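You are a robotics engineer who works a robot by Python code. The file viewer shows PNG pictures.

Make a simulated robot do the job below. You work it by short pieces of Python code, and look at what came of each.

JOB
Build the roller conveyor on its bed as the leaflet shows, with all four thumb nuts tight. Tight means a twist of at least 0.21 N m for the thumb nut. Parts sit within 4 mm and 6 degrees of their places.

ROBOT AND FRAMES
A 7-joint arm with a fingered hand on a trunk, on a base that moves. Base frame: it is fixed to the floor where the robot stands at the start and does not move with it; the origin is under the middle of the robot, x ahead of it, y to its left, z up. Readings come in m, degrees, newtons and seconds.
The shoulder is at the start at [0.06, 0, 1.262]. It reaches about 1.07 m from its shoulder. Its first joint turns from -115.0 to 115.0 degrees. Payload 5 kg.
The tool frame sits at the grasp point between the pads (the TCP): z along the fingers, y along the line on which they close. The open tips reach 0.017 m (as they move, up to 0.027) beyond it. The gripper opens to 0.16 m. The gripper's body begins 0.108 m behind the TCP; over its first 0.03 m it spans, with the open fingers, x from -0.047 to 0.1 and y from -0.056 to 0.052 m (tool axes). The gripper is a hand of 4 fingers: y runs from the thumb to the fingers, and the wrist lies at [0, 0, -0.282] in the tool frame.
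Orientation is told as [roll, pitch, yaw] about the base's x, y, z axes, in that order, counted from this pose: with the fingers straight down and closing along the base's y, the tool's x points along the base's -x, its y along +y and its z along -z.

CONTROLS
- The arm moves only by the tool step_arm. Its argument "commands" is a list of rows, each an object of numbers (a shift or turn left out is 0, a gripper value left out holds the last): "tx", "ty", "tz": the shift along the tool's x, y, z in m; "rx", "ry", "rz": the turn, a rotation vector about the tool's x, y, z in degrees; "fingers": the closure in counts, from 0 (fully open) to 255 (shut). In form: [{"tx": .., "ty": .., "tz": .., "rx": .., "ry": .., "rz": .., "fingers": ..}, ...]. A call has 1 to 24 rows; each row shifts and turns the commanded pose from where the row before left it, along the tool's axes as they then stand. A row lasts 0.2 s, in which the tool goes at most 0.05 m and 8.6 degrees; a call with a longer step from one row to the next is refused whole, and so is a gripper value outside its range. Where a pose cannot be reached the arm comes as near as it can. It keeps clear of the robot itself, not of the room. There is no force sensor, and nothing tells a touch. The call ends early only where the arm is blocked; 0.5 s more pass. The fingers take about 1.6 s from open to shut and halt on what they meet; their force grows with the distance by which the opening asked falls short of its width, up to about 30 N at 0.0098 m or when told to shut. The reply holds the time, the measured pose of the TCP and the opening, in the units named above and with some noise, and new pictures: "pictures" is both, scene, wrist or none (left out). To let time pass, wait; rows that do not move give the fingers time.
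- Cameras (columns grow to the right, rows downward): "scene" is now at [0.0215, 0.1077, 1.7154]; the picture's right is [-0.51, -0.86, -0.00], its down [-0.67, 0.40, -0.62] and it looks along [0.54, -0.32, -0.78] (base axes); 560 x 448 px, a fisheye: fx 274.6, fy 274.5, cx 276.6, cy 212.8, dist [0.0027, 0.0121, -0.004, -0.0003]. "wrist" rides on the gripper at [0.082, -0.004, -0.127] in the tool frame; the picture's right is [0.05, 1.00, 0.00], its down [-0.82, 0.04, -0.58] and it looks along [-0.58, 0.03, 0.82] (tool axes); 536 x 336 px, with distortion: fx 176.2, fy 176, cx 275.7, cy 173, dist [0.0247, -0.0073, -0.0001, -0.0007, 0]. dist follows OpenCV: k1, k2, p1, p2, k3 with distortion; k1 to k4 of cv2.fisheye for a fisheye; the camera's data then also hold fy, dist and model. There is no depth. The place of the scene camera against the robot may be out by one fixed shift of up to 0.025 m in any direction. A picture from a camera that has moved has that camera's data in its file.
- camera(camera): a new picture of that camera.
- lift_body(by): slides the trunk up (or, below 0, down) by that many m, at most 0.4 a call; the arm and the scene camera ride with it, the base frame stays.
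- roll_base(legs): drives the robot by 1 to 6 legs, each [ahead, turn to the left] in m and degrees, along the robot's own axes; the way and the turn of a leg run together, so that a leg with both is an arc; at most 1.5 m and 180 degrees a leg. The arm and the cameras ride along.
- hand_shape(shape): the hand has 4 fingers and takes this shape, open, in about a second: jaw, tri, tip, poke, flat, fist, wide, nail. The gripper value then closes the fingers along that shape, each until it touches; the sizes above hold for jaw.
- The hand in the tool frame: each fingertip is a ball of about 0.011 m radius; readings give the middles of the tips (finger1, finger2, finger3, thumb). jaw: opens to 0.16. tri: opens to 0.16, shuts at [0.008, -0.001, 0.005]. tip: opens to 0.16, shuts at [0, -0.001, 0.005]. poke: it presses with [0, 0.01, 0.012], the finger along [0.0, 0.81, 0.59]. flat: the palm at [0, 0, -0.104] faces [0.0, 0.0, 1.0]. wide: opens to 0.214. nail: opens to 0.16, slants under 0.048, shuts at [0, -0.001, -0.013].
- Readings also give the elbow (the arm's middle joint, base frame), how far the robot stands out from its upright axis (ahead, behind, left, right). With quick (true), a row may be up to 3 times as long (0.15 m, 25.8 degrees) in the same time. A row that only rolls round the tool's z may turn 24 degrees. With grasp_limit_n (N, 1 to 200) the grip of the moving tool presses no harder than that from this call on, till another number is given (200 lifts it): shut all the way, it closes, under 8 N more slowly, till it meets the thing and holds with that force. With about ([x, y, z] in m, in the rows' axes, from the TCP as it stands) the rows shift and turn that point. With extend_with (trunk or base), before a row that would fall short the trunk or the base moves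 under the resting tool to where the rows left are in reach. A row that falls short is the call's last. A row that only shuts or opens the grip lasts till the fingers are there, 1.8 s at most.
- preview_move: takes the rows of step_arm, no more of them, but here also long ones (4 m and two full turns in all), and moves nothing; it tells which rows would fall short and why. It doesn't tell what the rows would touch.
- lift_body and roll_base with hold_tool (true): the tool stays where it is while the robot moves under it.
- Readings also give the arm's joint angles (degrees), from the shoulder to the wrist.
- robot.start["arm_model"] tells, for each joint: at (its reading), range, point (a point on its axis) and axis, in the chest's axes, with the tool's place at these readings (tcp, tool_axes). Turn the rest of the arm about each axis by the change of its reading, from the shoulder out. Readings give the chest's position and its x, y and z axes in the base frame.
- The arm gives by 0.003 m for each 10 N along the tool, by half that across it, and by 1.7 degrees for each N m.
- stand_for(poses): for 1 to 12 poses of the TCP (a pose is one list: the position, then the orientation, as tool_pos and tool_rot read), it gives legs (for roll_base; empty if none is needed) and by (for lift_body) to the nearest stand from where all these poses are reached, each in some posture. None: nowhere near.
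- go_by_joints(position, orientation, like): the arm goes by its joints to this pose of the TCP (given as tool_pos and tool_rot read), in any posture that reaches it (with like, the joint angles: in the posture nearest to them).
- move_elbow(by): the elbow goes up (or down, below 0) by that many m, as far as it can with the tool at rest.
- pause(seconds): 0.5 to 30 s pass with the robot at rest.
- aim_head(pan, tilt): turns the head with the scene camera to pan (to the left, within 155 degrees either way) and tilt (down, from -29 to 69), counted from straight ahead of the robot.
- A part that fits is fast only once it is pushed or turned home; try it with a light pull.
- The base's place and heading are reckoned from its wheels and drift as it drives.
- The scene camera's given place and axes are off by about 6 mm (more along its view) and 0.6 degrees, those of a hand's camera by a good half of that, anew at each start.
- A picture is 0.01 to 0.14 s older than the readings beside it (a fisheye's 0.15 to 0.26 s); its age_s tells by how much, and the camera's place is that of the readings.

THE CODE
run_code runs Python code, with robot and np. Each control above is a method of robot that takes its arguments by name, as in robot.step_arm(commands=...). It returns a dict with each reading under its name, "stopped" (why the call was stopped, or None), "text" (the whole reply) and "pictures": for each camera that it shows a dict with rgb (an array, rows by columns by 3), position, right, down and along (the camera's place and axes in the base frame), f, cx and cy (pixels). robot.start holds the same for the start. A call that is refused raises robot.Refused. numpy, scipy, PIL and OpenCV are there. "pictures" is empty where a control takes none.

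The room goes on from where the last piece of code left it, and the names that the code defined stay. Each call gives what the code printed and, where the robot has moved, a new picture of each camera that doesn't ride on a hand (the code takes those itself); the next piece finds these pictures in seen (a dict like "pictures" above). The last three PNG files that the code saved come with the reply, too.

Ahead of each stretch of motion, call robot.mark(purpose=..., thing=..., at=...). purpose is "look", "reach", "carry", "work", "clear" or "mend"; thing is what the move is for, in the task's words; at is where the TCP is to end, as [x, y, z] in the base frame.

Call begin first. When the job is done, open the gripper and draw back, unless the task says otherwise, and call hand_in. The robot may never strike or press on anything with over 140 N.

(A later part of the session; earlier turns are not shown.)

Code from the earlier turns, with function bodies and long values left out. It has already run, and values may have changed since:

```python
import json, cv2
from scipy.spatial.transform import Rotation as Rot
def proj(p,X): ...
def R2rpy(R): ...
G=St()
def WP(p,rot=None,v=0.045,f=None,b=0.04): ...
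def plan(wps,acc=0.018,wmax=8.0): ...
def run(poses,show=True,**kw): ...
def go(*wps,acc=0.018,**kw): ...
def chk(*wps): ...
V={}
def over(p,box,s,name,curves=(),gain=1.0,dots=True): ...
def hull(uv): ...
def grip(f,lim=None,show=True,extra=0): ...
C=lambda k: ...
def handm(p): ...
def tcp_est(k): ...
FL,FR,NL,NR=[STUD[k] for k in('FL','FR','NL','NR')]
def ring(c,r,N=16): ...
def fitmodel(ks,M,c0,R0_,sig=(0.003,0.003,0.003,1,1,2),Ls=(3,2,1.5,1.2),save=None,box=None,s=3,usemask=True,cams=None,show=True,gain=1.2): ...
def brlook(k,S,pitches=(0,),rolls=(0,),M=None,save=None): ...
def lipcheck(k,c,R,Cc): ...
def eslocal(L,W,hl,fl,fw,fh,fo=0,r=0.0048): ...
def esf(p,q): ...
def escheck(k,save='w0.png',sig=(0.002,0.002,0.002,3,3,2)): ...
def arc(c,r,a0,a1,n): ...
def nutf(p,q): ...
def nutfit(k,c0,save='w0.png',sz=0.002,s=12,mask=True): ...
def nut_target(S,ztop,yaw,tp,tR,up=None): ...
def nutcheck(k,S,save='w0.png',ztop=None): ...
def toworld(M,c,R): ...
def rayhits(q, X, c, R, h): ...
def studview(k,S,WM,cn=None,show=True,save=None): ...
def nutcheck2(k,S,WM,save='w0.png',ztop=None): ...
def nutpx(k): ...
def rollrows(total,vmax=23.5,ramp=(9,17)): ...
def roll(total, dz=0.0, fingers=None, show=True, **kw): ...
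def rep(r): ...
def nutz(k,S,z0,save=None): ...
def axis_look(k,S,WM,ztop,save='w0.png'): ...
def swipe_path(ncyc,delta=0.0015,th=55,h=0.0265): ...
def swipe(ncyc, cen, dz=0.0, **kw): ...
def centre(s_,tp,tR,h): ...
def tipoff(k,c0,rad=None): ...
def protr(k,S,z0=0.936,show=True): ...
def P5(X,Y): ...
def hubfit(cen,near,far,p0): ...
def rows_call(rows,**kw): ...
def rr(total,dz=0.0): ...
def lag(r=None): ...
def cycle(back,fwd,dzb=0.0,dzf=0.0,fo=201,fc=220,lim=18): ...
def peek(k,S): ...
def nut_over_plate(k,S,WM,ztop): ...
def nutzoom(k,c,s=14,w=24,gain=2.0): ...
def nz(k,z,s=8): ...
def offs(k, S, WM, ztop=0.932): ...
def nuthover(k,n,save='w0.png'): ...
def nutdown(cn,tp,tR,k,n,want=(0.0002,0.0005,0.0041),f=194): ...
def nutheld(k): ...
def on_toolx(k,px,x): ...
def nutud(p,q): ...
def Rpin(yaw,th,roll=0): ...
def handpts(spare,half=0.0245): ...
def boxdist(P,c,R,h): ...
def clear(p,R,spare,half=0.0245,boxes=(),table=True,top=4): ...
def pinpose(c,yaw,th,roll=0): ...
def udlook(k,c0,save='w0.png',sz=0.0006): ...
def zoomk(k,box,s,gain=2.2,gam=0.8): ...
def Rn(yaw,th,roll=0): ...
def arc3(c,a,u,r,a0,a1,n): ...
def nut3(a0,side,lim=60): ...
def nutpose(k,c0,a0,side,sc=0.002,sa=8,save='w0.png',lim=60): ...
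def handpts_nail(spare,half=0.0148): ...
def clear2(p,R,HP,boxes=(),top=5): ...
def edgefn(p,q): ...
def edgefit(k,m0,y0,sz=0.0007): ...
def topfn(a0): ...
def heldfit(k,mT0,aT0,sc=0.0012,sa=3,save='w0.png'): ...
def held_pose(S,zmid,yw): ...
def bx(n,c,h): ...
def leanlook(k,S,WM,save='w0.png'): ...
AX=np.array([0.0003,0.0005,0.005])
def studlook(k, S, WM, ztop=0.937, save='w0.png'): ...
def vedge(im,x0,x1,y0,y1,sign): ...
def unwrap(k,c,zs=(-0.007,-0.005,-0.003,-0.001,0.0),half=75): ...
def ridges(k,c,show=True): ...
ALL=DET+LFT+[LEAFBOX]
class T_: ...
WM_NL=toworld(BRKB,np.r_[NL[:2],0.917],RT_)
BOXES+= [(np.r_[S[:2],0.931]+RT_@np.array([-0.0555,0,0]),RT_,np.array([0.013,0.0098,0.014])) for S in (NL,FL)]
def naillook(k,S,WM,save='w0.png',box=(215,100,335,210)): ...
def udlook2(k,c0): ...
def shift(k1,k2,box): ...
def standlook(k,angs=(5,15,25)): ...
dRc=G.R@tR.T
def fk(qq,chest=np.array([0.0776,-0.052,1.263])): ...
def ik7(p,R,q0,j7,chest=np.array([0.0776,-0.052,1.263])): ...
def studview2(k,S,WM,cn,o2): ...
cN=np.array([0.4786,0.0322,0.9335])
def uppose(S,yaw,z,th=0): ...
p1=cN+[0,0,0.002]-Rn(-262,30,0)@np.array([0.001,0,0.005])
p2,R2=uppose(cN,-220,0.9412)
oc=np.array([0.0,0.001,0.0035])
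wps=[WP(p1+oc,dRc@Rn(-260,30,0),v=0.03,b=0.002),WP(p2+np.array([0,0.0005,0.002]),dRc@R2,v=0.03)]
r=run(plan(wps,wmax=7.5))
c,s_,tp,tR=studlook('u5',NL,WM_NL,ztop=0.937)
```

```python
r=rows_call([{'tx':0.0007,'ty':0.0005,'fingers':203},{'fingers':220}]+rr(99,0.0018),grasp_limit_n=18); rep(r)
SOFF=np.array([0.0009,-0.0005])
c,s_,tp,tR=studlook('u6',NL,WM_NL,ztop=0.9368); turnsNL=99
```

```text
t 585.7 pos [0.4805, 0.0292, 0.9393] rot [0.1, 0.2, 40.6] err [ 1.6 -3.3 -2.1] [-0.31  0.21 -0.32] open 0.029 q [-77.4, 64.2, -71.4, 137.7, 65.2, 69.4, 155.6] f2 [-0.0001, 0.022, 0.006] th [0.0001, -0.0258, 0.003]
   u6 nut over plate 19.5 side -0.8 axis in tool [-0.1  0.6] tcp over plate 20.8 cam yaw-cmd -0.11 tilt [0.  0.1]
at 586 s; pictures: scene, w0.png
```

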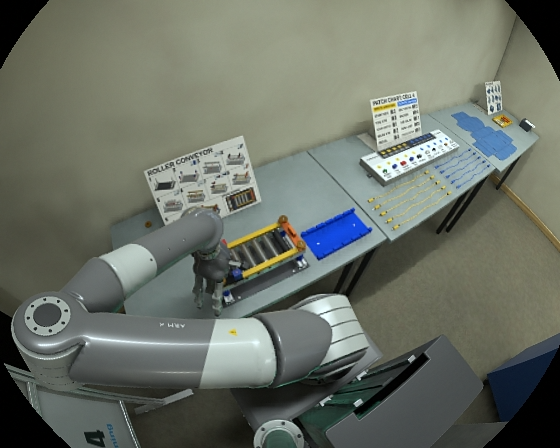

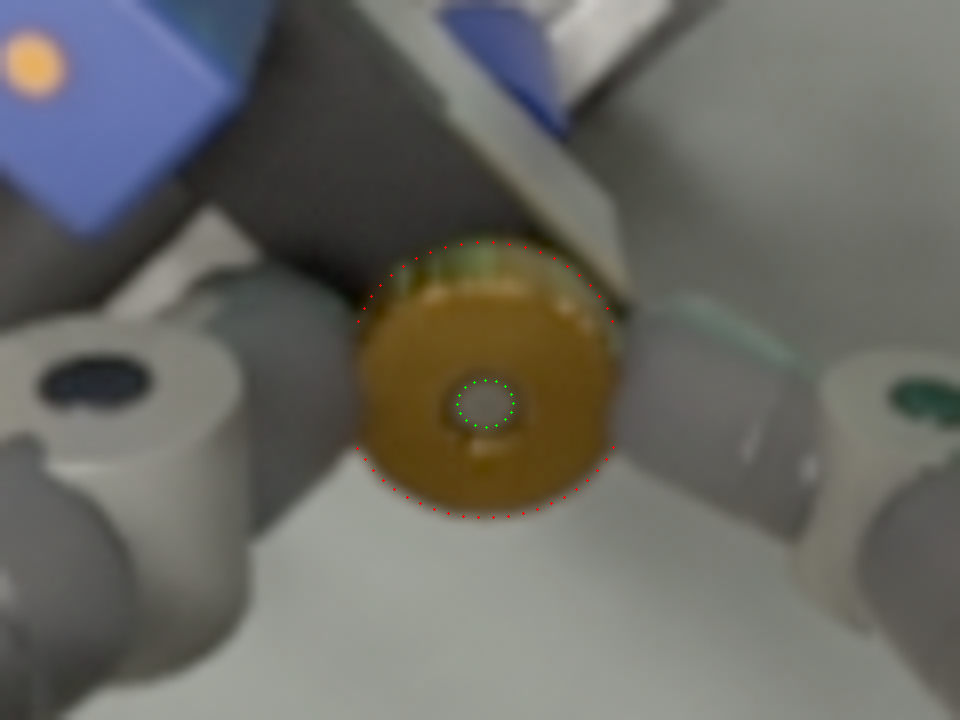

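```python
SOFF=np.array([0.0004,-0.0008])
zt=0.9368
for i in range(4):
    cycle(99,99,0.0,0.0002); turnsNL+=99
    c,s_,tp,tR=studlook('u7',NL,WM_NL,ztop=zt); zt=c[2]-s_[2]+0.918
print(turnsNL)
```

```text
t 589.6 pos [0.4784, 0.0296, 0.9389] rot [0.1, 0.1, 40.6] err [-0.5 -2.9 -2.3] [-0.24  0.14 -0.32] open 0.0265 q [-77.4, 64.4, -71.5, 137.8, 65.5, 69.6, 155.3] f2 [-0.0003, 0.0226, 0.0062] th [0.0001, -0.0258, 0.003]
   u7 nut over plate 19.5 side -0.5 axis in tool [0.1 0.6] tcp over plate 19.5 cam yaw-cmd -0.2 tilt [ 0. -0.]
t 594.3 pos [0.4783, 0.0298, 0.9387] rot [0.3, -0.1, 40.8] err [-0.6 -2.7 -2.3] [ 0.04  0.11 -0.12] open 0.0262 q [-77.1, 64.2, -71.2, 137.8, 65.8, 69.5, 154.8] f2 [0.0003, 0.0208, 0.0058] th [0.0001, -0.0258, 0.003]
   u7 nut over plate 19.6 side -0.6 axis in tool [0.2 0.3] tcp over plate 19.8 cam yaw-cmd 0.07 tilt [ 0.3 -0.2]
t 599.0 pos [0.4784, 0.0293, 0.9388] rot [0.1, 0.0, 40.4] err [-0.5 -3.2 -2. ] [-0.18  0.06 -0.52] open 0.0262 q [-77.3, 64.4, -71.5, 137.8, 65.5, 69.8, 155.2] f2 [0.0002, 0.0217, 0.006] th [0.0001, -0.0258, 0.003]
   u7 nut over plate 18.9 side -1.2 axis in tool [-0.4  0.9] tcp over plate 20.1 cam yaw-cmd -0.28 tilt [ 0.2 -0. ]
t 603.7 pos [0.48, 0.0294, 0.94] rot [0.0, 0.1, 40.4] err [ 1.1 -3.1 -0.6] [-0.32  0.07 -0.52] open 0.0269 q [-77.8, 65.1, -71.9, 137.7, 65.5, 70.5, 155.3] f2 [0.0002, 0.0217, 0.006] th [0.0001, -0.0258, 0.003]
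   u7 nut over plate 18.5 side -1.3 axis in tool [0.4 0.7] tcp over plate 20.2 cam yaw-cmd -0.29 tilt [-0.   0.1]
495
at 604 s; pictures: scene, w0.png
```

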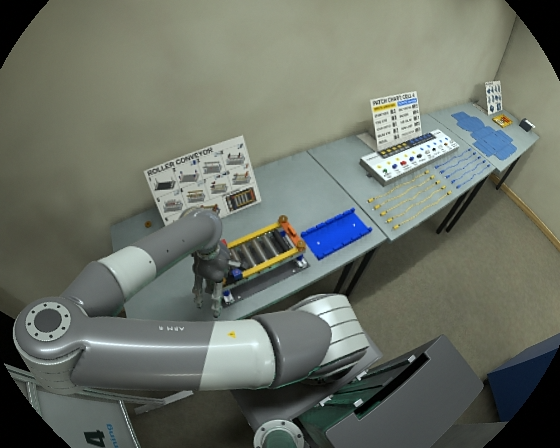

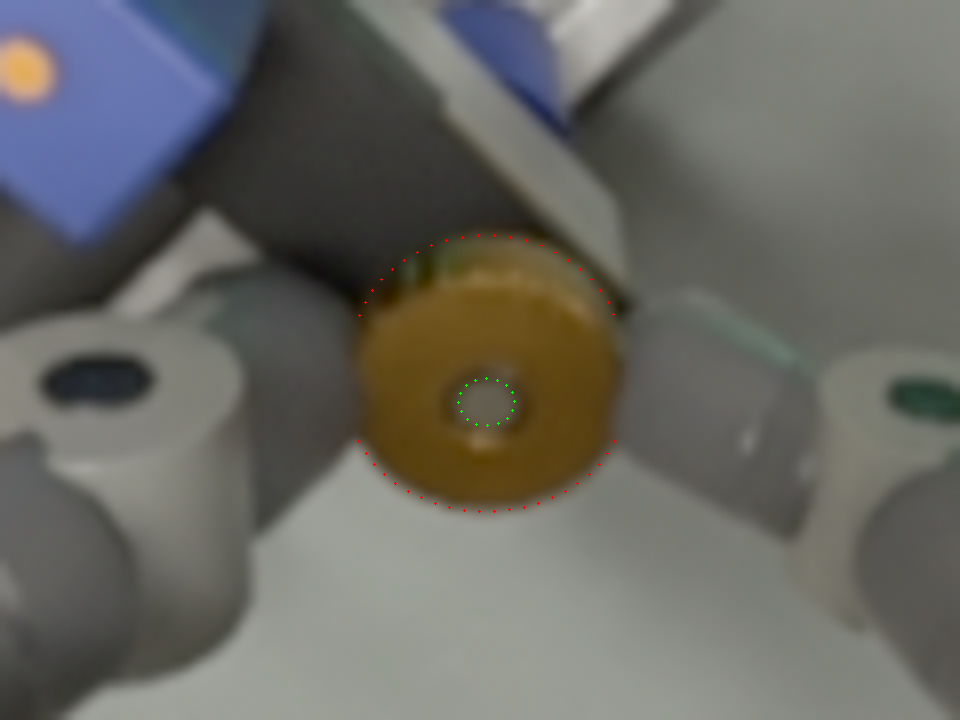

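```python
for i in range(5):
    cycle(99,99,0.0,0.0002); turnsNL+=99
    c,s_,tp,tR=studlook('u8',NL,WM_NL,ztop=zt); zt=c[2]-s_[2]+0.918
    if np.linalg.norm((tR.T@(c-tp))[:2])>0.003: print('dragged'); break
print(turnsNL)
```

```text
t 608.4 pos [0.4798, 0.0292, 0.9399] rot [0.2, -0.3, 40.6] err [ 0.9 -3.3 -0.5] [ 0.09 -0.1  -0.32] open 0.0259 q [-77.6, 64.8, -71.7, 137.9, 65.9, 70.2, 154.8] f2 [0.0002, 0.0217, 0.006] th [-0.0003, -0.0253, 0.0041]
   u8 nut over plate 18.1 side -1.1 axis in tool [0.3 0.7] tcp over plate 19.9 cam yaw-cmd -0.17 tilt [ 0.  -0.2]
t 613.1 pos [0.4795, 0.029, 0.9397] rot [0.2, 0.1, 40.5] err [ 0.6 -3.5 -0.5] [-0.17  0.2  -0.42] open 0.0257 q [-77.5, 65.0, -71.7, 137.6, 65.4, 70.4, 155.2] f2 [0.0002, 0.0217, 0.006] th [-0.0003, -0.0253, 0.0041]
   u8 nut over plate 18.2 side -1.5 axis in tool [-0.2  0.7] tcp over plate 20.3 cam yaw-cmd -0.23 tilt [0.2 0.2]
t 617.8 pos [0.4793, 0.0301, 0.9374] rot [0.0, -0.1, 40.6] err [ 0.4 -2.4 -2.6] [-0.19 -0.08 -0.33] open 0.0254 q [-77.7, 65.0, -71.8, 137.8, 65.6, 70.4, 155.0] f2 [0.0002, 0.0217, 0.006] th [-0.0003, -0.0253, 0.0041]
   u8 nut over plate 17.5 side -1.1 axis in tool [-0.1  0.5] tcp over plate 19.7 cam yaw-cmd -0.22 tilt [ 0.1 -0.1]
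t 622.5 pos [0.4796, 0.0304, 0.9375] rot [0.1, 0.3, 40.6] err [ 0.7 -2.1 -2.3] [-0.37  0.29 -0.32] open 0.026 q [-77.9, 65.6, -72.2, 137.6, 65.1, 71.2, 155.0] f2 [0.0002, 0.0217, 0.006] th [-0.0003, -0.0253, 0.0041]
   u8 nut over plate 16.9 side -1.6 axis in tool [0.  0.6] tcp over plate 20.0 cam yaw-cmd -0.17 tilt [0.1 0.3]
t 627.2 pos [0.4793, 0.0301, 0.9377] rot [0.3, 0.1, 40.7] err [ 0.4 -2.4 -1.9] [-0.09  0.27 -0.22] open 0.0262 q [-77.6, 65.5, -71.8, 137.7, 65.7, 71.0, 154.5] f2 [0.0002, 0.0217, 0.006] th [-0.0003, -0.0253, 0.0041]
   u8 nut over plate 16.1 side -1.3 axis in tool [-0.2  0.5] tcp over plate 19.5 cam yaw-cmd -0.06 tilt [ 0.1 -0. ]
990
at 627 s; pictures: scene, w0.png
```

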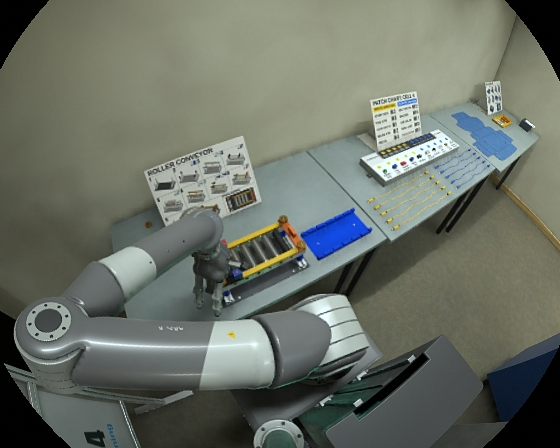

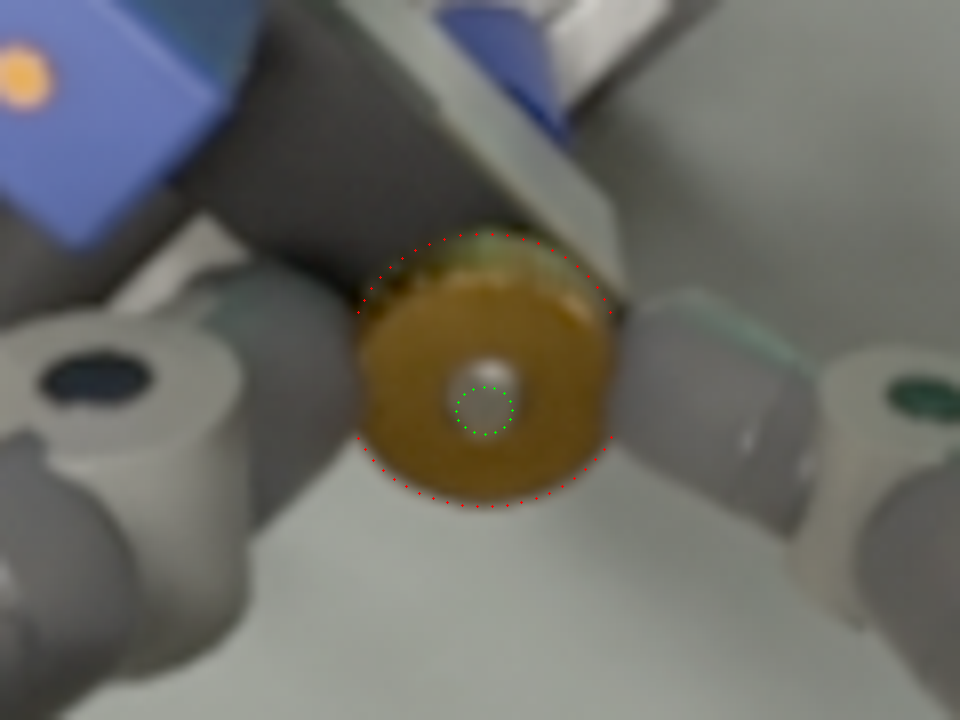

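```python
for i in range(5):
    cycle(96,96,0.0,0.0004); turnsNL+=96
    c,s_,tp,tR=studlook('u9',NL,WM_NL,ztop=zt); zt=c[2]-s_[2]+0.918
    ax_=(tR.T@(np.r_[c[:2],tp[2]-0.005]-tp))[:2]
    if np.linalg.norm(ax_)>0.002 or np.degrees(Rot.from_matrix(tR@G.R.T).as_rotvec())[2]>0.3: print('dragged'); break
print(turnsNL)
```

```text
t 632.0 pos [0.4795, 0.0299, 0.937] rot [0.2, 0.0, 40.4] err [ 0.6 -2.6 -2.2] [-0.1   0.13 -0.52] open 0.0271 q [-77.5, 65.3, -71.8, 137.8, 65.7, 70.9, 154.8] f2 [-0.0007, 0.0213, 0.0055] th [0.0005, -0.0252, 0.0034]
   u9 nut over plate 16.4 side -1.2 axis in tool [-0.3  0.7] tcp over plate 19.4 cam yaw-cmd -0.16 tilt [ 0.2 -0.1]
t 636.7 pos [0.479, 0.0305, 0.936] rot [0.2, 0.1, 40.6] err [ 0.1 -2.  -2.8] [-0.17  0.2  -0.32] open 0.0265 q [-77.7, 65.5, -71.8, 137.8, 65.9, 70.9, 154.5] f2 [-0.0007, 0.0213, 0.0055] th [0.0005, -0.0252, 0.0034]
   u9 nut over plate 16.2 side -1.2 axis in tool [0.1 0.6] tcp over plate 19.3 cam yaw-cmd -0.06 tilt [ 0.1 -0.1]
t 641.7 pos [0.48, 0.0305, 0.9369] rot [-0.1, 0.0, 40.7] err [ 1.1 -2.  -1.5] [-0.33 -0.07 -0.22] open 0.0263 q [-77.9, 65.8, -72.1, 137.7, 65.8, 71.2, 154.6] f2 [0.0005, 0.0224, 0.0058] th [-0.0001, -0.0252, 0.004]
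   u9 nut over plate 15.3 side -1.9 axis in tool [1.1 0.6] tcp over plate 19.3 cam yaw-cmd -0.0 tilt [-0. -0.]
t 646.9 pos [0.481, 0.0313, 0.9364] rot [0.0, 0.0, 40.8] err [ 2.1 -1.2 -1.6] [-0.25 -0.01 -0.12] open 0.0263 q [-77.9, 66.0, -71.9, 137.6, 66.0, 71.3, 154.4] f2 [0.0005, 0.0224, 0.0058] th [-0.0001, -0.0252, 0.004]
   u9 nut over plate 14.8 side -2.1 axis in tool [0.8 0.6] tcp over plate 18.9 cam yaw-cmd 0.08 tilt [ 0.1 -0.1]
t 651.9 pos [0.481, 0.0312, 0.9359] rot [0.2, -0.2, 41.0] err [ 2.1 -1.3 -1.7] [ 0.03 -0.03  0.08] open 0.0271 q [-77.7, 65.9, -71.8, 137.7, 66.3, 71.2, 153.9] f2 [0.0003, 0.0224, 0.0046] th [-0.0005, -0.0249, 0.0032]
   u9 nut over plate 14.1 side -2.0 axis in tool [0.9 0.7] tcp over plate 18.0 cam yaw-cmd 0.41 tilt [ 0.2 -0.3]
dragged
1470
at 653 s; pictures: scene, w0.png
```

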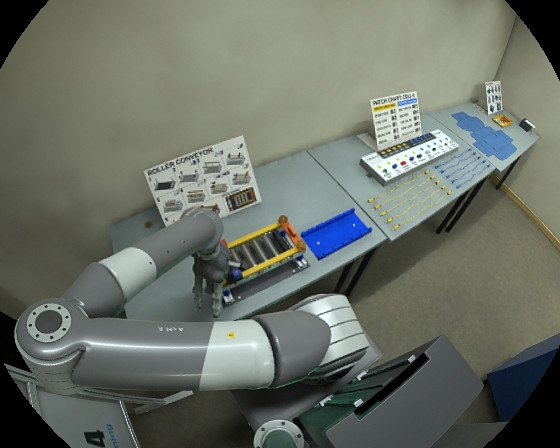

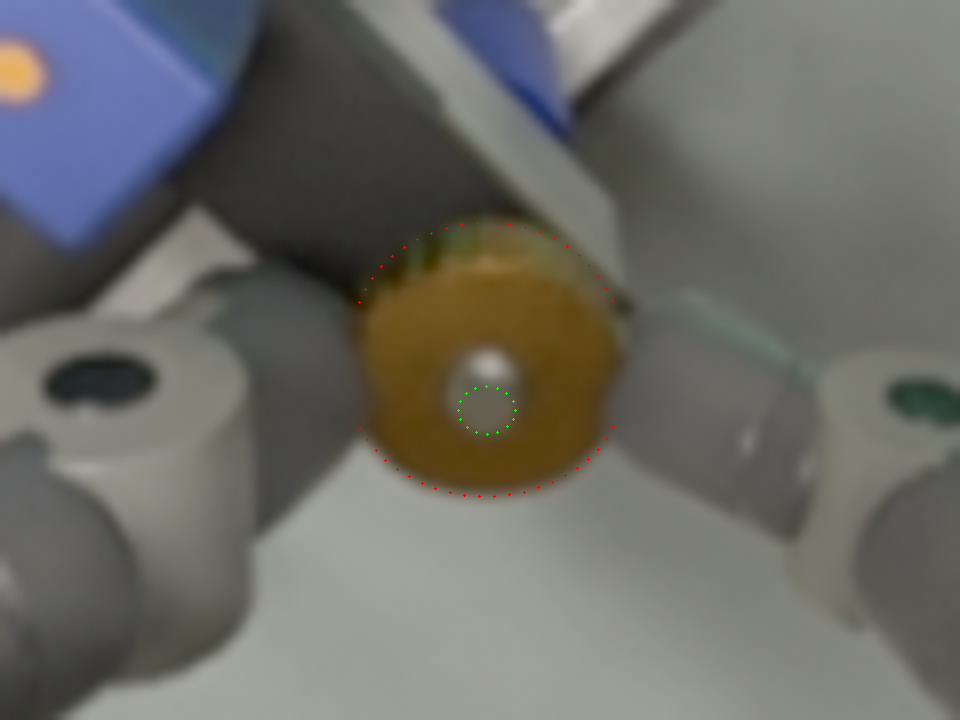

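```python
for k in ['u6','u7','u8','u9']:
    q=C(k); m_=handm(V[k]); cn=np.r_[NL[:2],0.934]
    P=proj(q,np.r_[ring(cn,0.0175,24)[:,:3],ring(cn-[0,0,0.011],0.0175,24)[:,:3]]); cv2.fillConvexPoly(m_,np.round(hull(P)).astype(np.int32),255)
    ok=np.ones(len(WM_NL),bool)
    for b in BOXES: ok&=~rayhits(q,WM_NL[:,:3],*b)
    o=np.r_[NL[:2],0.918]; M=WM_NL[ok].copy(); M[:,:3]-=o
    c_,R_=fitmodel(k,M,o,np.eye(3),sig=(0.002,0.002,0.0008,0.15,0.15,2),usemask=m_,save=k+'.png',s=4,show=True,box=(130,20,450,260))
    tp_,tR_=tcp_est(k); print(k,np.round(tp_,4),np.round(V[k]['cp'],4),clear2(tp_,tR_,handpts(0,0.0245),ALL))
over(V['u6'],(130,60,330,260),5,'w0.png',[],gain=1.6); over(V['u9'],(130,60,330,260),5,'w1.png',[],gain=1.6)
```

```text
['u6'] c [0.4793 0.032  0.9168] dmm [-0.44  0.13 -1.16] ddeg [0.03 0.04 0.21] sd [0.39 0.12 0.58] [0.15 0.15 0.37] n 44 med px 0.27
u6 [0.48   0.0315 0.9377] [0.4789 0.0325 0.9414] [('plN-ftip', 4.2), ('blockN-th', 4.9), ('plN-thtip', 7.0), ('barN-ftip', 8.6), ('barN-thtip', 12.0)]
['u7'] c [0.4793 0.032  0.9171] dmm [-0.41  0.08 -0.87] ddeg [0.02 0.04 1.33] sd [0.4  0.12 0.58] [0.15 0.15 0.38] n 43 med px 0.3
u7 [0.4806 0.0318 0.9372] [0.4789 0.0325 0.9406] [('plN-ftip', 3.7), ('blockN-th', 5.2), ('plN-thtip', 6.7), ('barN-ftip', 8.0), ('barN-thtip', 11.8)]
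['u8'] c [0.4793 0.0321 0.9174] dmm [-0.45  0.24 -0.64] ddeg [0.01 0.05 1.18] sd [0.43 0.12 0.61] [0.15 0.15 0.41] n 43 med px 0.33
u8 [0.4799 0.0317 0.9367] [0.4789 0.0325 0.9396] [('plN-ftip', 3.4), ('blockN-th', 4.4), ('plN-thtip', 6.0), ('barN-ftip', 7.8), ('barN-thtip', 11.0)]
['u9'] c [0.4798 0.0322 0.9171] dmm [ 0.13  0.29 -0.86] ddeg [0.02 0.05 1.74] sd [0.38 0.11 0.55] [0.15 0.15 0.37] n 42 med px 0.28
u9 [0.4814 0.0327 0.9352] [0.4789 0.0325 0.9376] [('plN-ftip', 2.0), ('plN-thtip', 5.1), ('blockN-th', 5.7), ('barN-ftip', 5.9), ('barN-thtip', 10.3)]
at 653 s; pictures: u9.png, w0.png, w1.png
```

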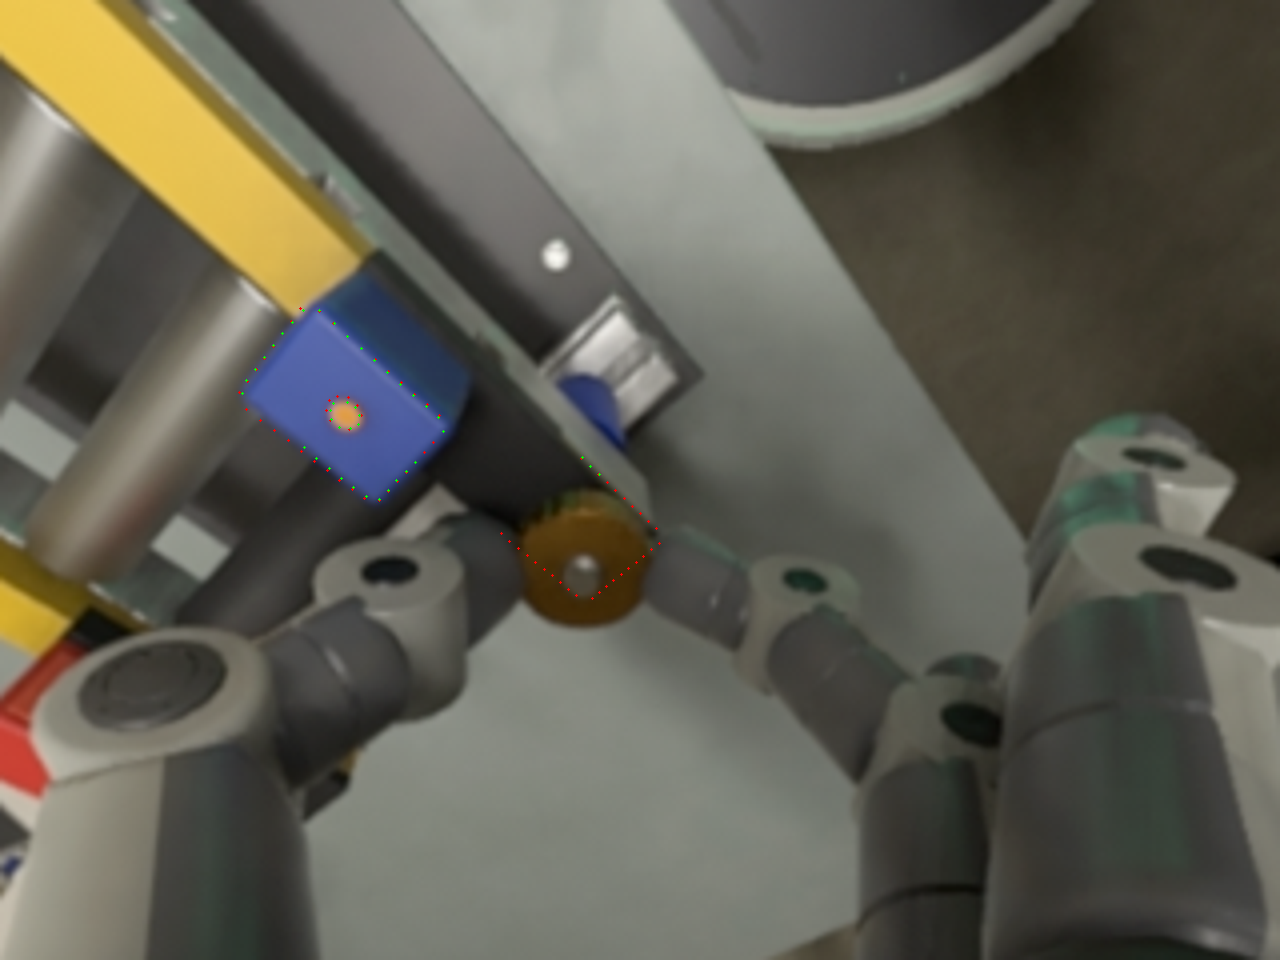

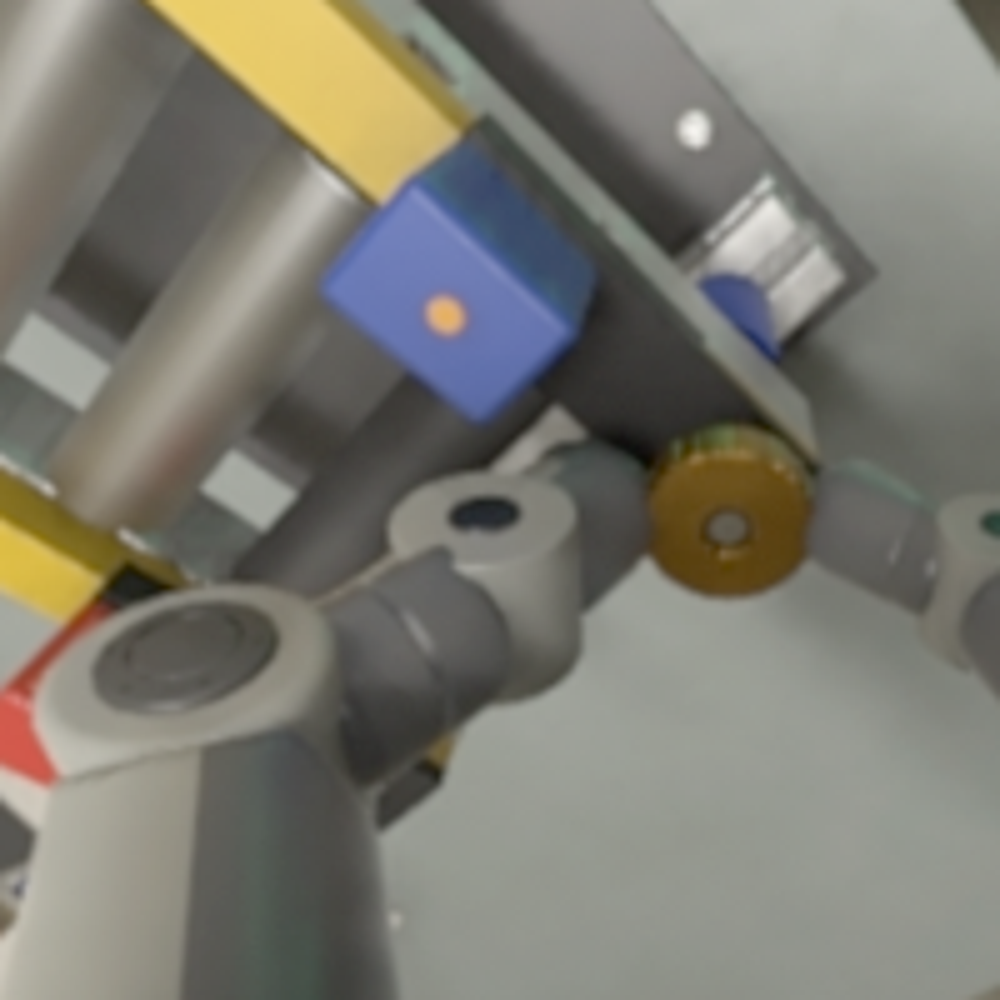

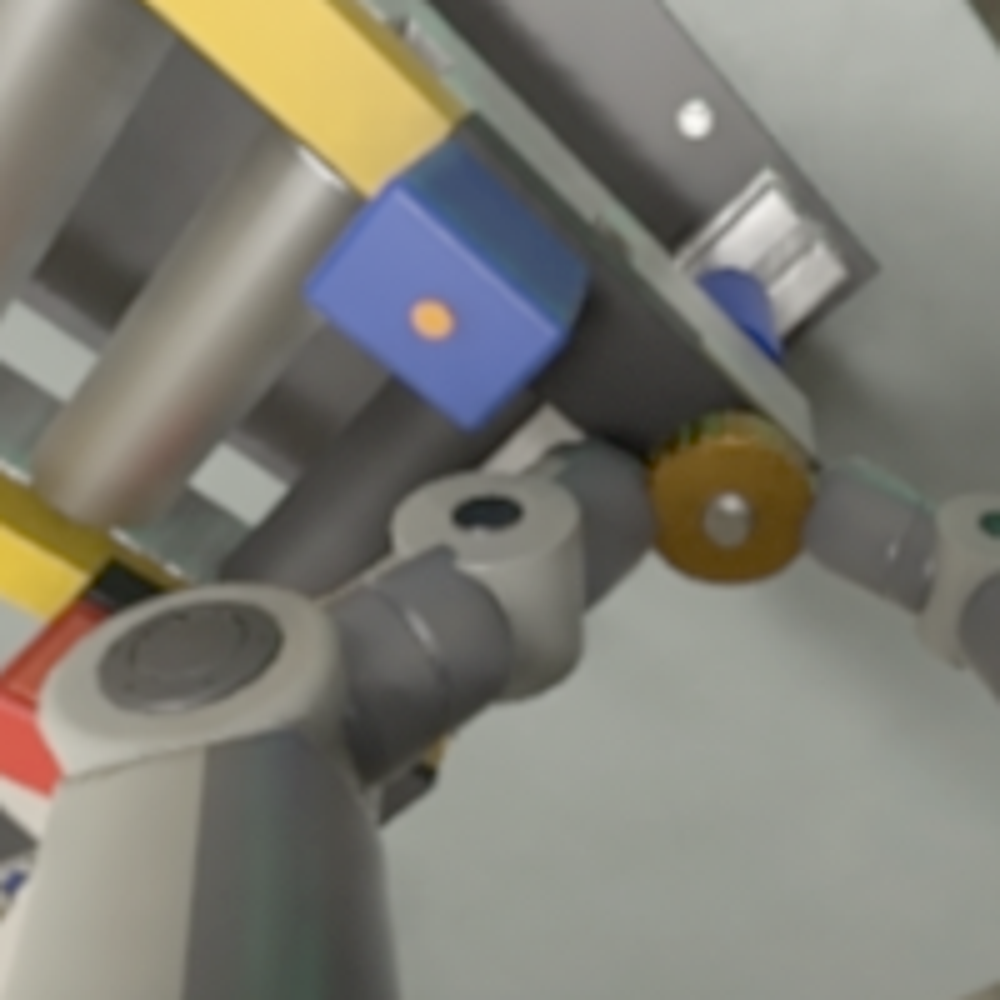

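```python
r=rows_call([{'fingers':200}]+rr(-80,0.0005)+[{}],grasp_limit_n=26); rep(r)
c,s_,tp,tR=studlook('u10',NL,WM_NL,ztop=0.9325,save='w1.png')
r=rows_call([{'fingers':255},{}]+[{'rz':x} for x in (5,10,10,10,5)]); rep(r)
c,s_,tp,tR=studlook('u11',NL,WM_NL,ztop=0.9325)
```

```text
t 657.5 pos [0.4788, 0.0293, 0.9365] rot [0.2, -0.3, 121.1] err [-0.1 -3.2 -0.6] [-0.1   0.32  0.18] open 0.0357 q [-71.8, 53.4, -63.9, 137.8, 64.2, 55.3, 81.2] f2 [-0.0003, 0.0281, 0.0061] th [-0.0001, -0.03, 0.0036]
   u10 nut over plate 14.8 side -0.1 axis in tool [0.5 0.1] tcp over plate 16.3 cam yaw-cmd 0.28 tilt [ 0.2 -0.2]
t 659.9 pos [0.4792, 0.0297, 0.9346] rot [0.3, 0.2, 80.7] err [ 0.3 -2.8 -2.5] [-0.4   0.32 -0.22] open 0.0263 q [-75.2, 59.7, -68.2, 137.7, 65.3, 63.3, 118.0] f2 [0.0004, 0.0209, 0.0066] th [0.0002, -0.0255, 0.0029]
   u11 nut over plate 14.7 side -0.3 axis in tool [0.7 0.3] tcp over plate 15.9 cam yaw-cmd -0.02 tilt [0.3 0.1]
at 660 s; pictures: scene, w1.png, w0.png
```

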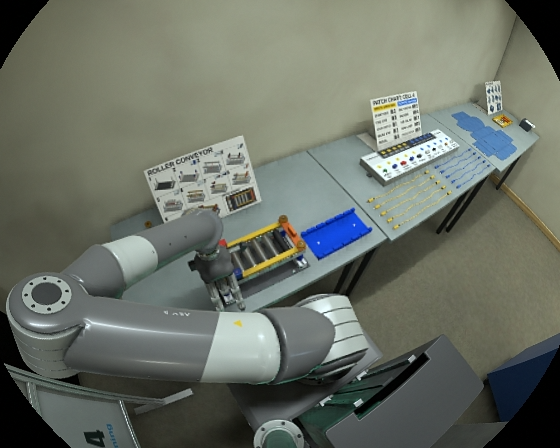

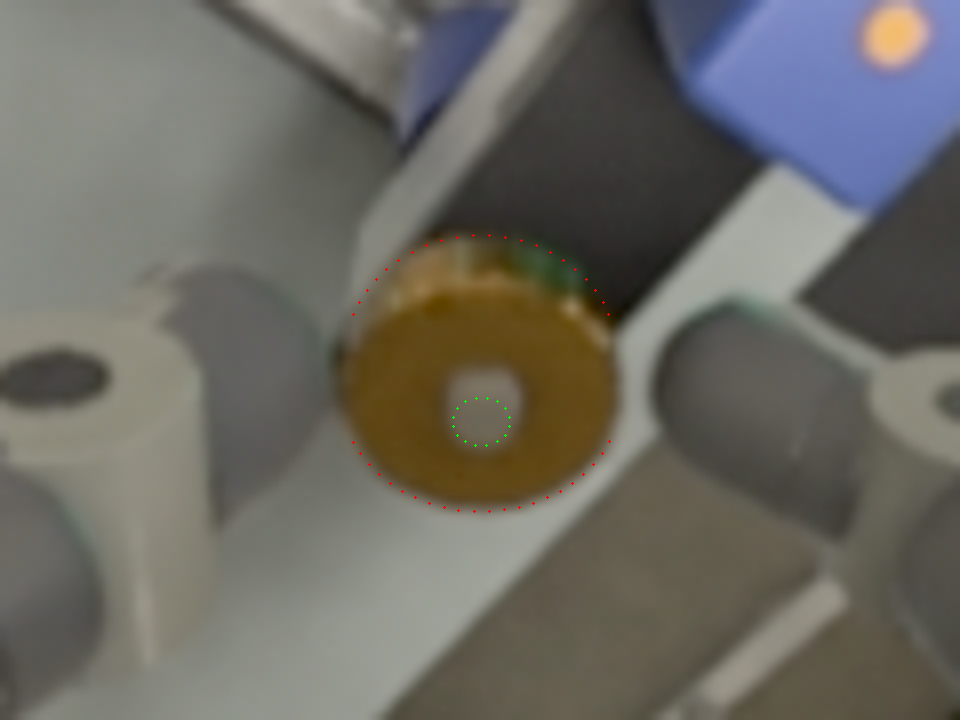

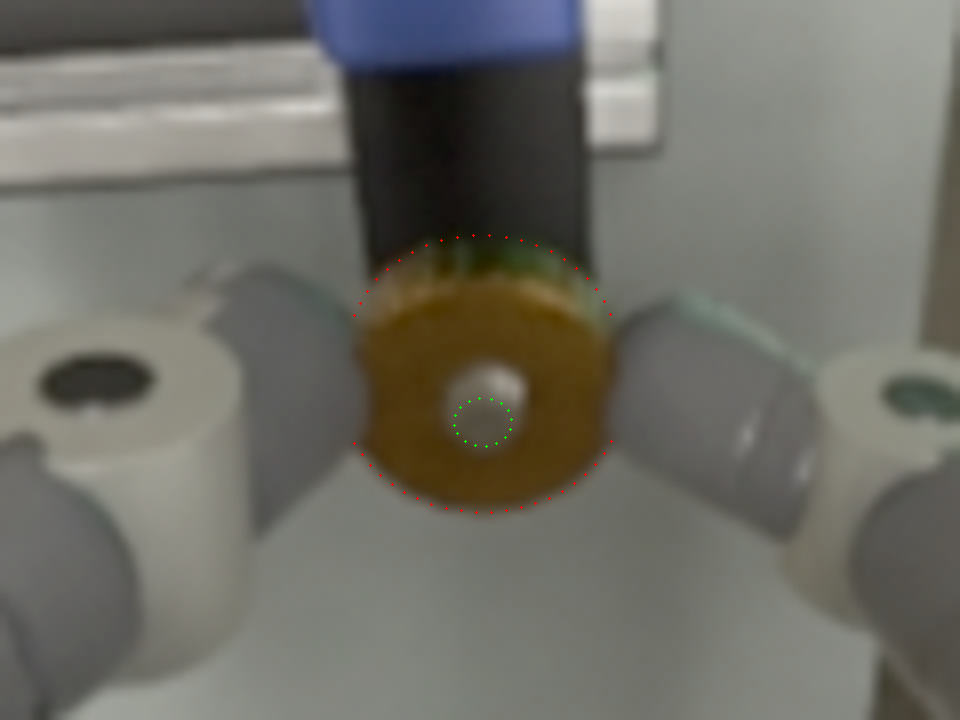

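```python
def seated(c,tp,tR,th=0.0022):
    ax_=(tR.T@(np.r_[c[:2],tp[2]-0.005]-tp))[:2]
    return np.linalg.norm(ax_)>th
r=rows_call([{'rz':x} for x in (6,12,7)]); rep(r); turnsNL+=65
c,s_,tp,tR=studlook('u12',NL,WM_NL,ztop=0.9325)
if not seated(c,tp,tR):
    r=rows_call([{'fingers':200}]+rr(-68)+[{'fingers':255}]+[{'rz':x} for x in (6,12,16,16,12,6)]); rep(r); turnsNL+=68
    c,s_,tp,tR=studlook('u13',NL,WM_NL,ztop=0.9325,save='w1.png')
print(turnsNL)
```

```text
t 660.8 pos [0.4797, 0.03, 0.9344] rot [0.1, 0.1, 55.8] err [ 0.8 -2.5 -2.7] [-0.28  0.13 -0.12] open 0.0264 q [-76.9, 63.5, -70.5, 137.7, 65.9, 68.1, 140.6] f2 [-0.0001, 0.0224, 0.0058] th [0.0002, -0.0255, 0.0029]
   u12 nut over plate 14.3 side -1.1 axis in tool [0.6 0.3] tcp over plate 15.7 cam yaw-cmd 0.21 tilt [0.  0.1]
t 665.2 pos [0.4795, 0.0296, 0.9349] rot [0.3, 0.1, 56.1] err [ 0.6 -2.9 -2.2] [-0.17  0.3   0.18] open 0.0263 q [-76.9, 64.1, -70.6, 137.6, 66.0, 68.9, 139.9] f2 [0.0001, 0.0214, 0.0049] th [0.0, -0.0237, 0.0025]
   u13 nut over plate 14.6 side -1.1 axis in tool [0.1 0.4] tcp over plate 16.7 cam yaw-cmd 0.34 tilt [0.2 0.1]
1603
at 665 s; pictures: scene, w0.png, w1.png
```

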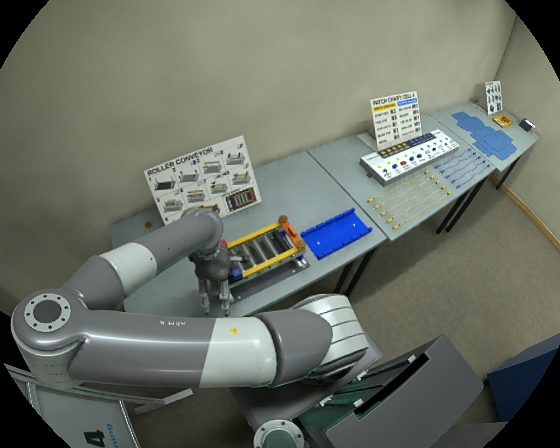

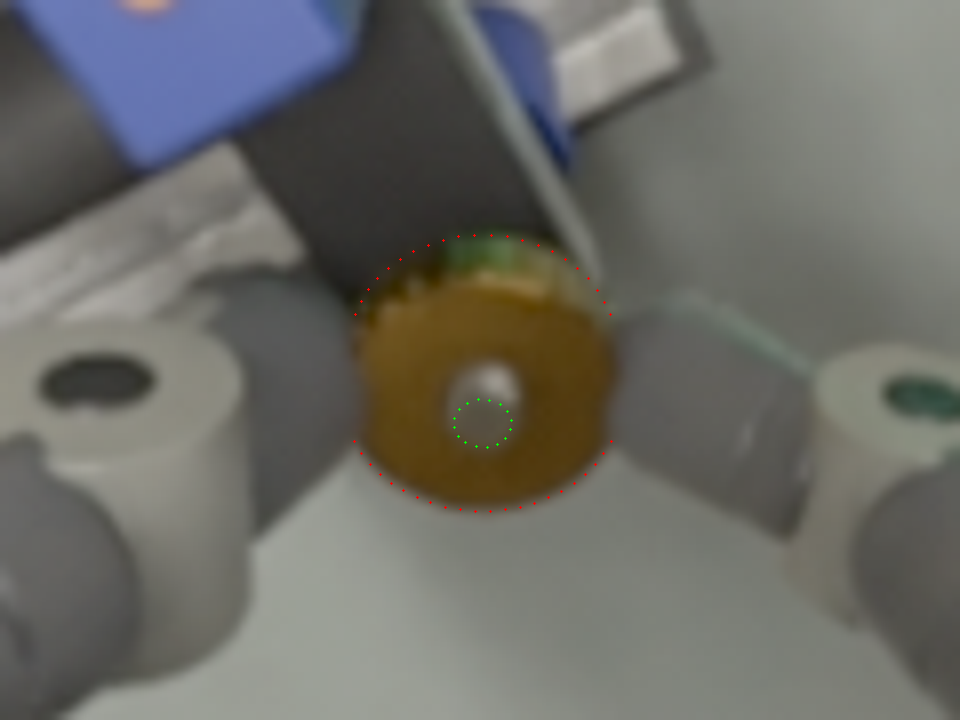

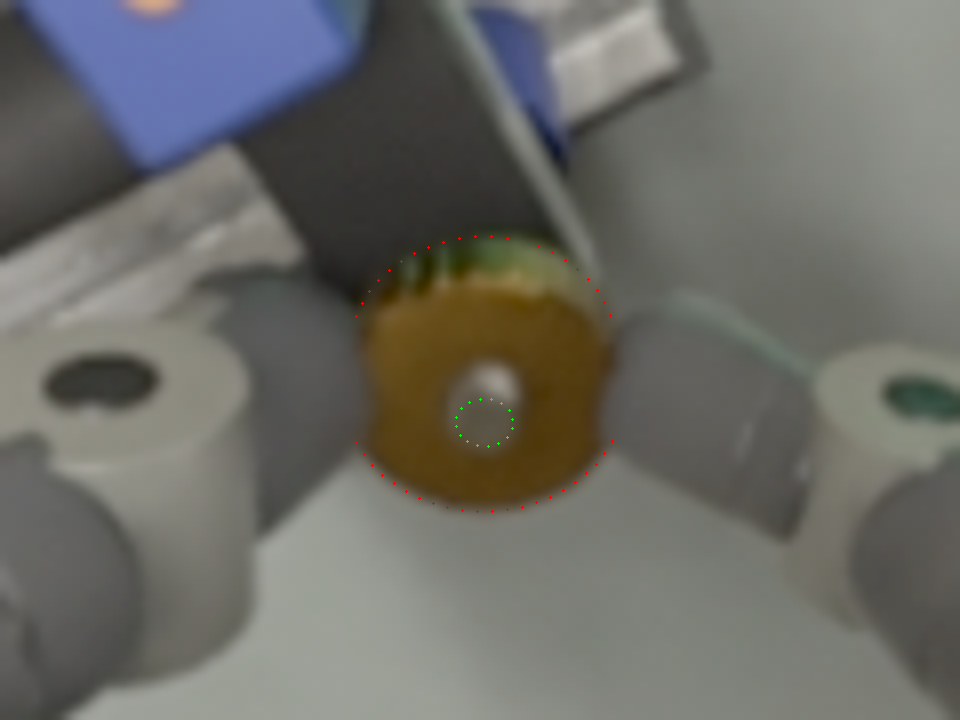

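```python
r=rows_call([{'fingers':200}]+rr(-68)+[{'fingers':255}]+[{'rz':x} for x in (6,12,16,16,12,6)]); rep(r); turnsNL+=68
c,s_,tp,tR=studlook('u14',NL,WM_NL,ztop=0.9325)
print(turnsNL)
```

```text
t 669.8 pos [0.4761, 0.0258, 0.9352] rot [0.2, 0.4, 55.8] err [-2.8 -6.7 -1.9] [-0.47  0.38 -0.12] open 0.0254 q [-76.7, 63.9, -70.8, 138.0, 65.6, 68.6, 140.0] f2 [0.0001, 0.0214, 0.0049] th [0.0, -0.0237, 0.0025]
   u14 nut over plate 14.3 side -0.9 axis in tool [-5.2  0.5] tcp over plate 16.6 cam yaw-cmd 0.05 tilt [0.2 0.4]
1671
at 670 s; pictures: scene, w0.png
```

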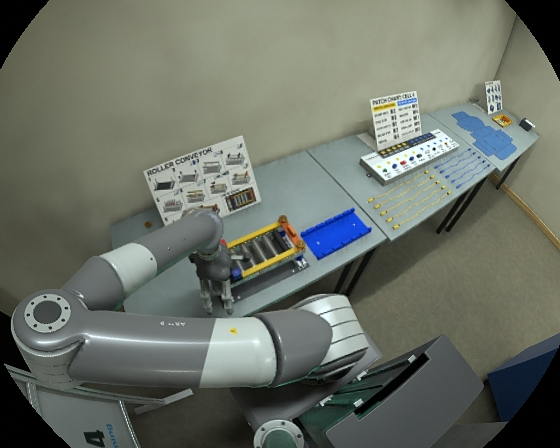

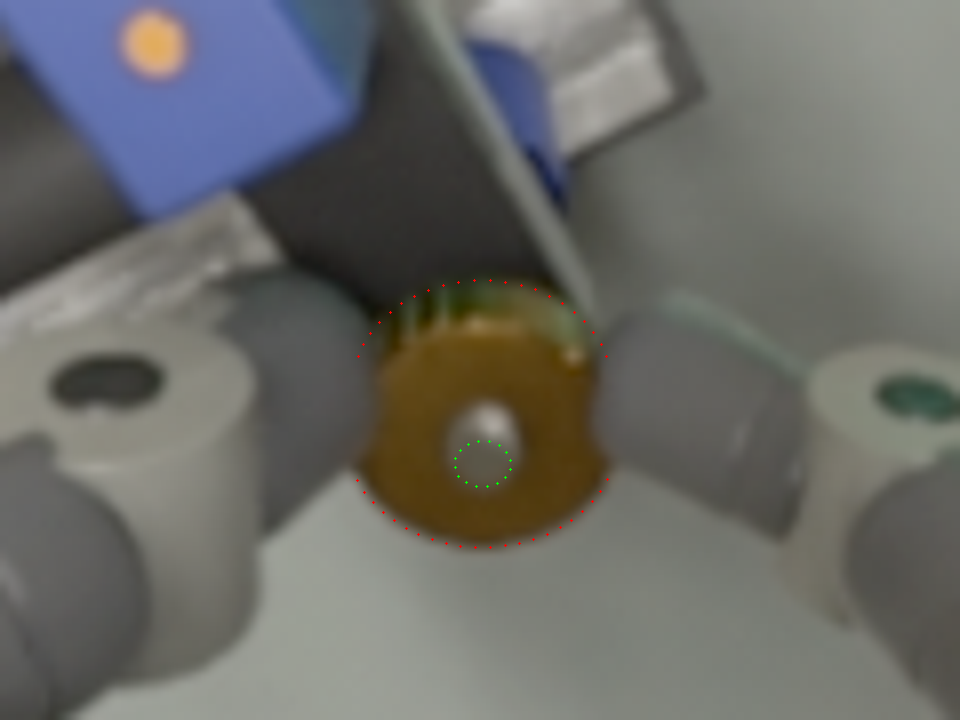

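```python
r=rows_call([{'fingers':198}]+rr(-50)+[{}],grasp_limit_n=29); rep(r)
c,s_,tp,tR=studlook('u15',NL,WM_NL,ztop=0.9322,save=None)
r=rows_call([{'fingers':255},{}]+[{'rz':x} for x in (4,7,4)]); rep(r)
c,s_,tp,tR=studlook('u16',NL,WM_NL,ztop=0.9322,save='w1.png')
r=rows_call([{'rz':x} for x in (4,7,4)]); rep(r)
c,s_,tp,tR=studlook('u17',NL,WM_NL,ztop=0.9322)
```

```text
t 671.9 pos [0.4791, 0.028, 0.936] rot [0.3, 0.0, 105.9] err [ 0.2 -4.5 -1.1] [-0.34  0.28 -0.02] open 0.0377 q [-73.5, 56.1, -65.9, 137.6, 64.5, 58.7, 95.1] f2 [0.0004, 0.0276, 0.006] th [-0.0003, -0.0313, 0.0031]
   u15 nut over plate 15.2 side -0.2 axis in tool [0.7 0.6] tcp over plate 16.8 cam yaw-cmd 0.22 tilt [0.2 0.1]
t 674.1 pos [0.479, 0.03, 0.9351] rot [0.4, -0.1, 91.6] err [ 0.1 -2.5 -2. ] [-0.16  0.39  0.68] open 0.0255 q [-74.3, 58.2, -67.2, 137.6, 64.9, 61.7, 107.8] f2 [0.0, 0.0215, 0.0065] th [0.0, -0.0244, 0.0031]
   u16 nut over plate 14.9 side -0.3 axis in tool [1.4 0.4] tcp over plate 16.5 cam yaw-cmd 0.8 tilt [ 0.3 -0.2]
t 675.2 pos [0.48, 0.0323, 0.9364] rot [0.1, 0.1, 75.9] err [ 1.1 -0.2 -0.7] [-0.33  0.12 -0.02] open 0.0253 q [-75.8, 60.7, -68.8, 137.6, 65.5, 64.5, 122.3] f2 [0.0, 0.0215, 0.0065] th [0.0003, -0.0238, 0.0033]
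   u17 nut over plate 14.4 side -0.1 axis in tool [3.2 0.5] tcp over plate 16.1 cam yaw-cmd 0.21 tilt [ 0. -0.]
at 675 s; pictures: scene, w1.png, w0.png
```

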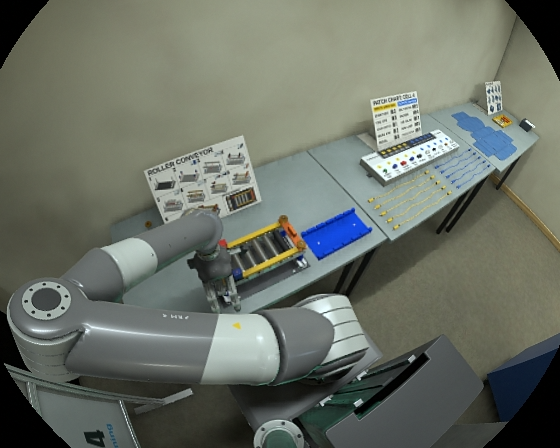

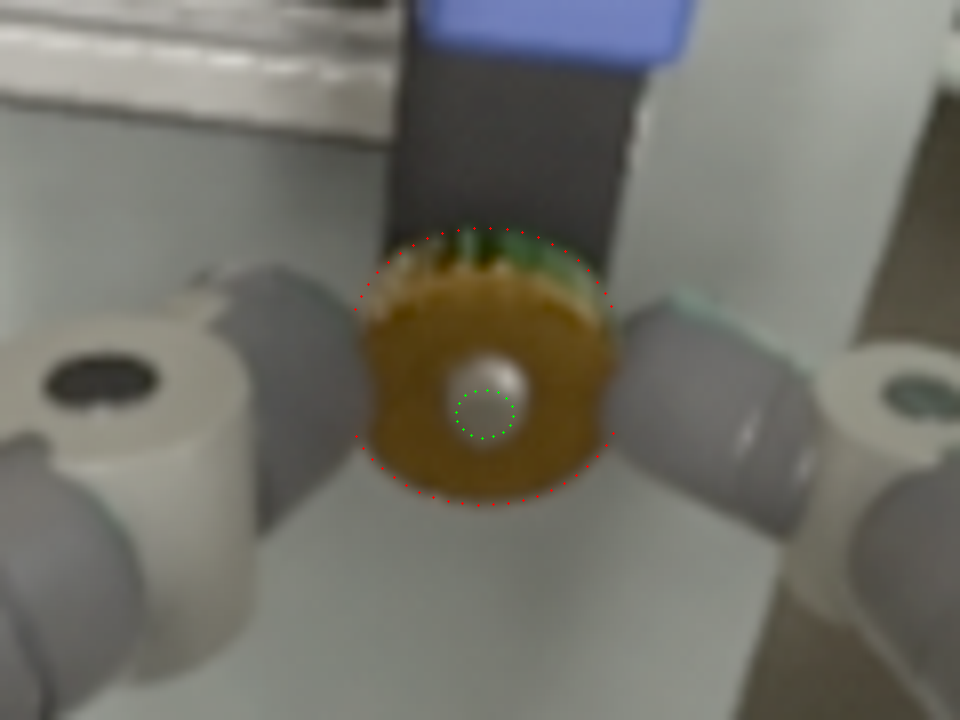

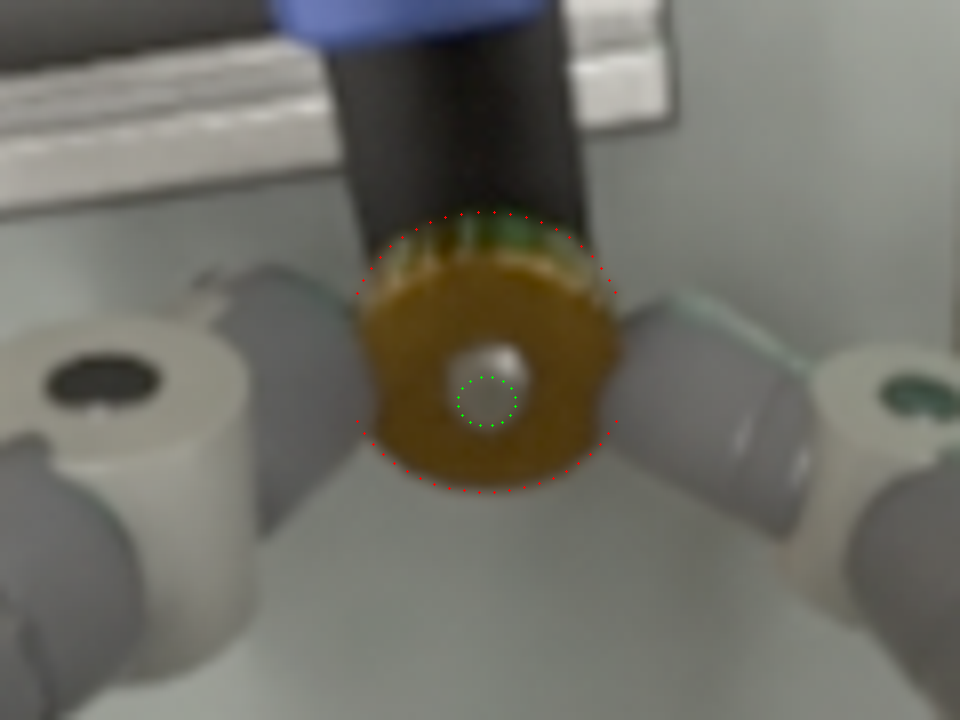

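```python
ks=list(V.keys()); i0=ks.index('q4'); print(ks[i0-16:i0]); print(V['t2'].keys())
from PIL import Image, ImageDraw
def sheet(keys,box=(205,115,345,205),s=3,cols=4,save='w0.png'):
    W,H=(box[2]-box[0])*s,(box[3]-box[1])*s; im=Image.new('RGB',(W*cols,H*int(np.ceil(len(keys)/cols))))
    for i,k in enumerate(keys):
        a_=np.clip(np.asarray(V[k]['rgb'],float)*1.4,0,255).astype(np.uint8); t=Image.fromarray(a_).crop(box).resize((W,H),Image.BICUBIC)
        ImageDraw.Draw(t).text((3,3),k+' '+str(np.round(V[k].get('cp',[0,0,0]),3)),fill=(255,0,0)); im.paste(t,(W*(i%cols),H*(i//cols)))
    im.save(save)
sheet(ks[i0-8:i0+4]+['s1','s2','s3','s4','t1','t2','t3','t4'])
```

```text
['o9', 'o10', 'p1', 'p2', 'p3', 'p4', 'p5', 'p6', 'p7', 'p8', 'p9', 'p10', 'p11', 'q1', 'q2', 'q3']
dict_keys(['position', 'right', 'down', 'along', 'f', 'cx', 'cy', 'fy', 'dist', 'model', 'age_s', 'rgb', 'tp', 'tR', 'cp', 'cR', 'tips'])
at 675 s; pictures: w0.png
```

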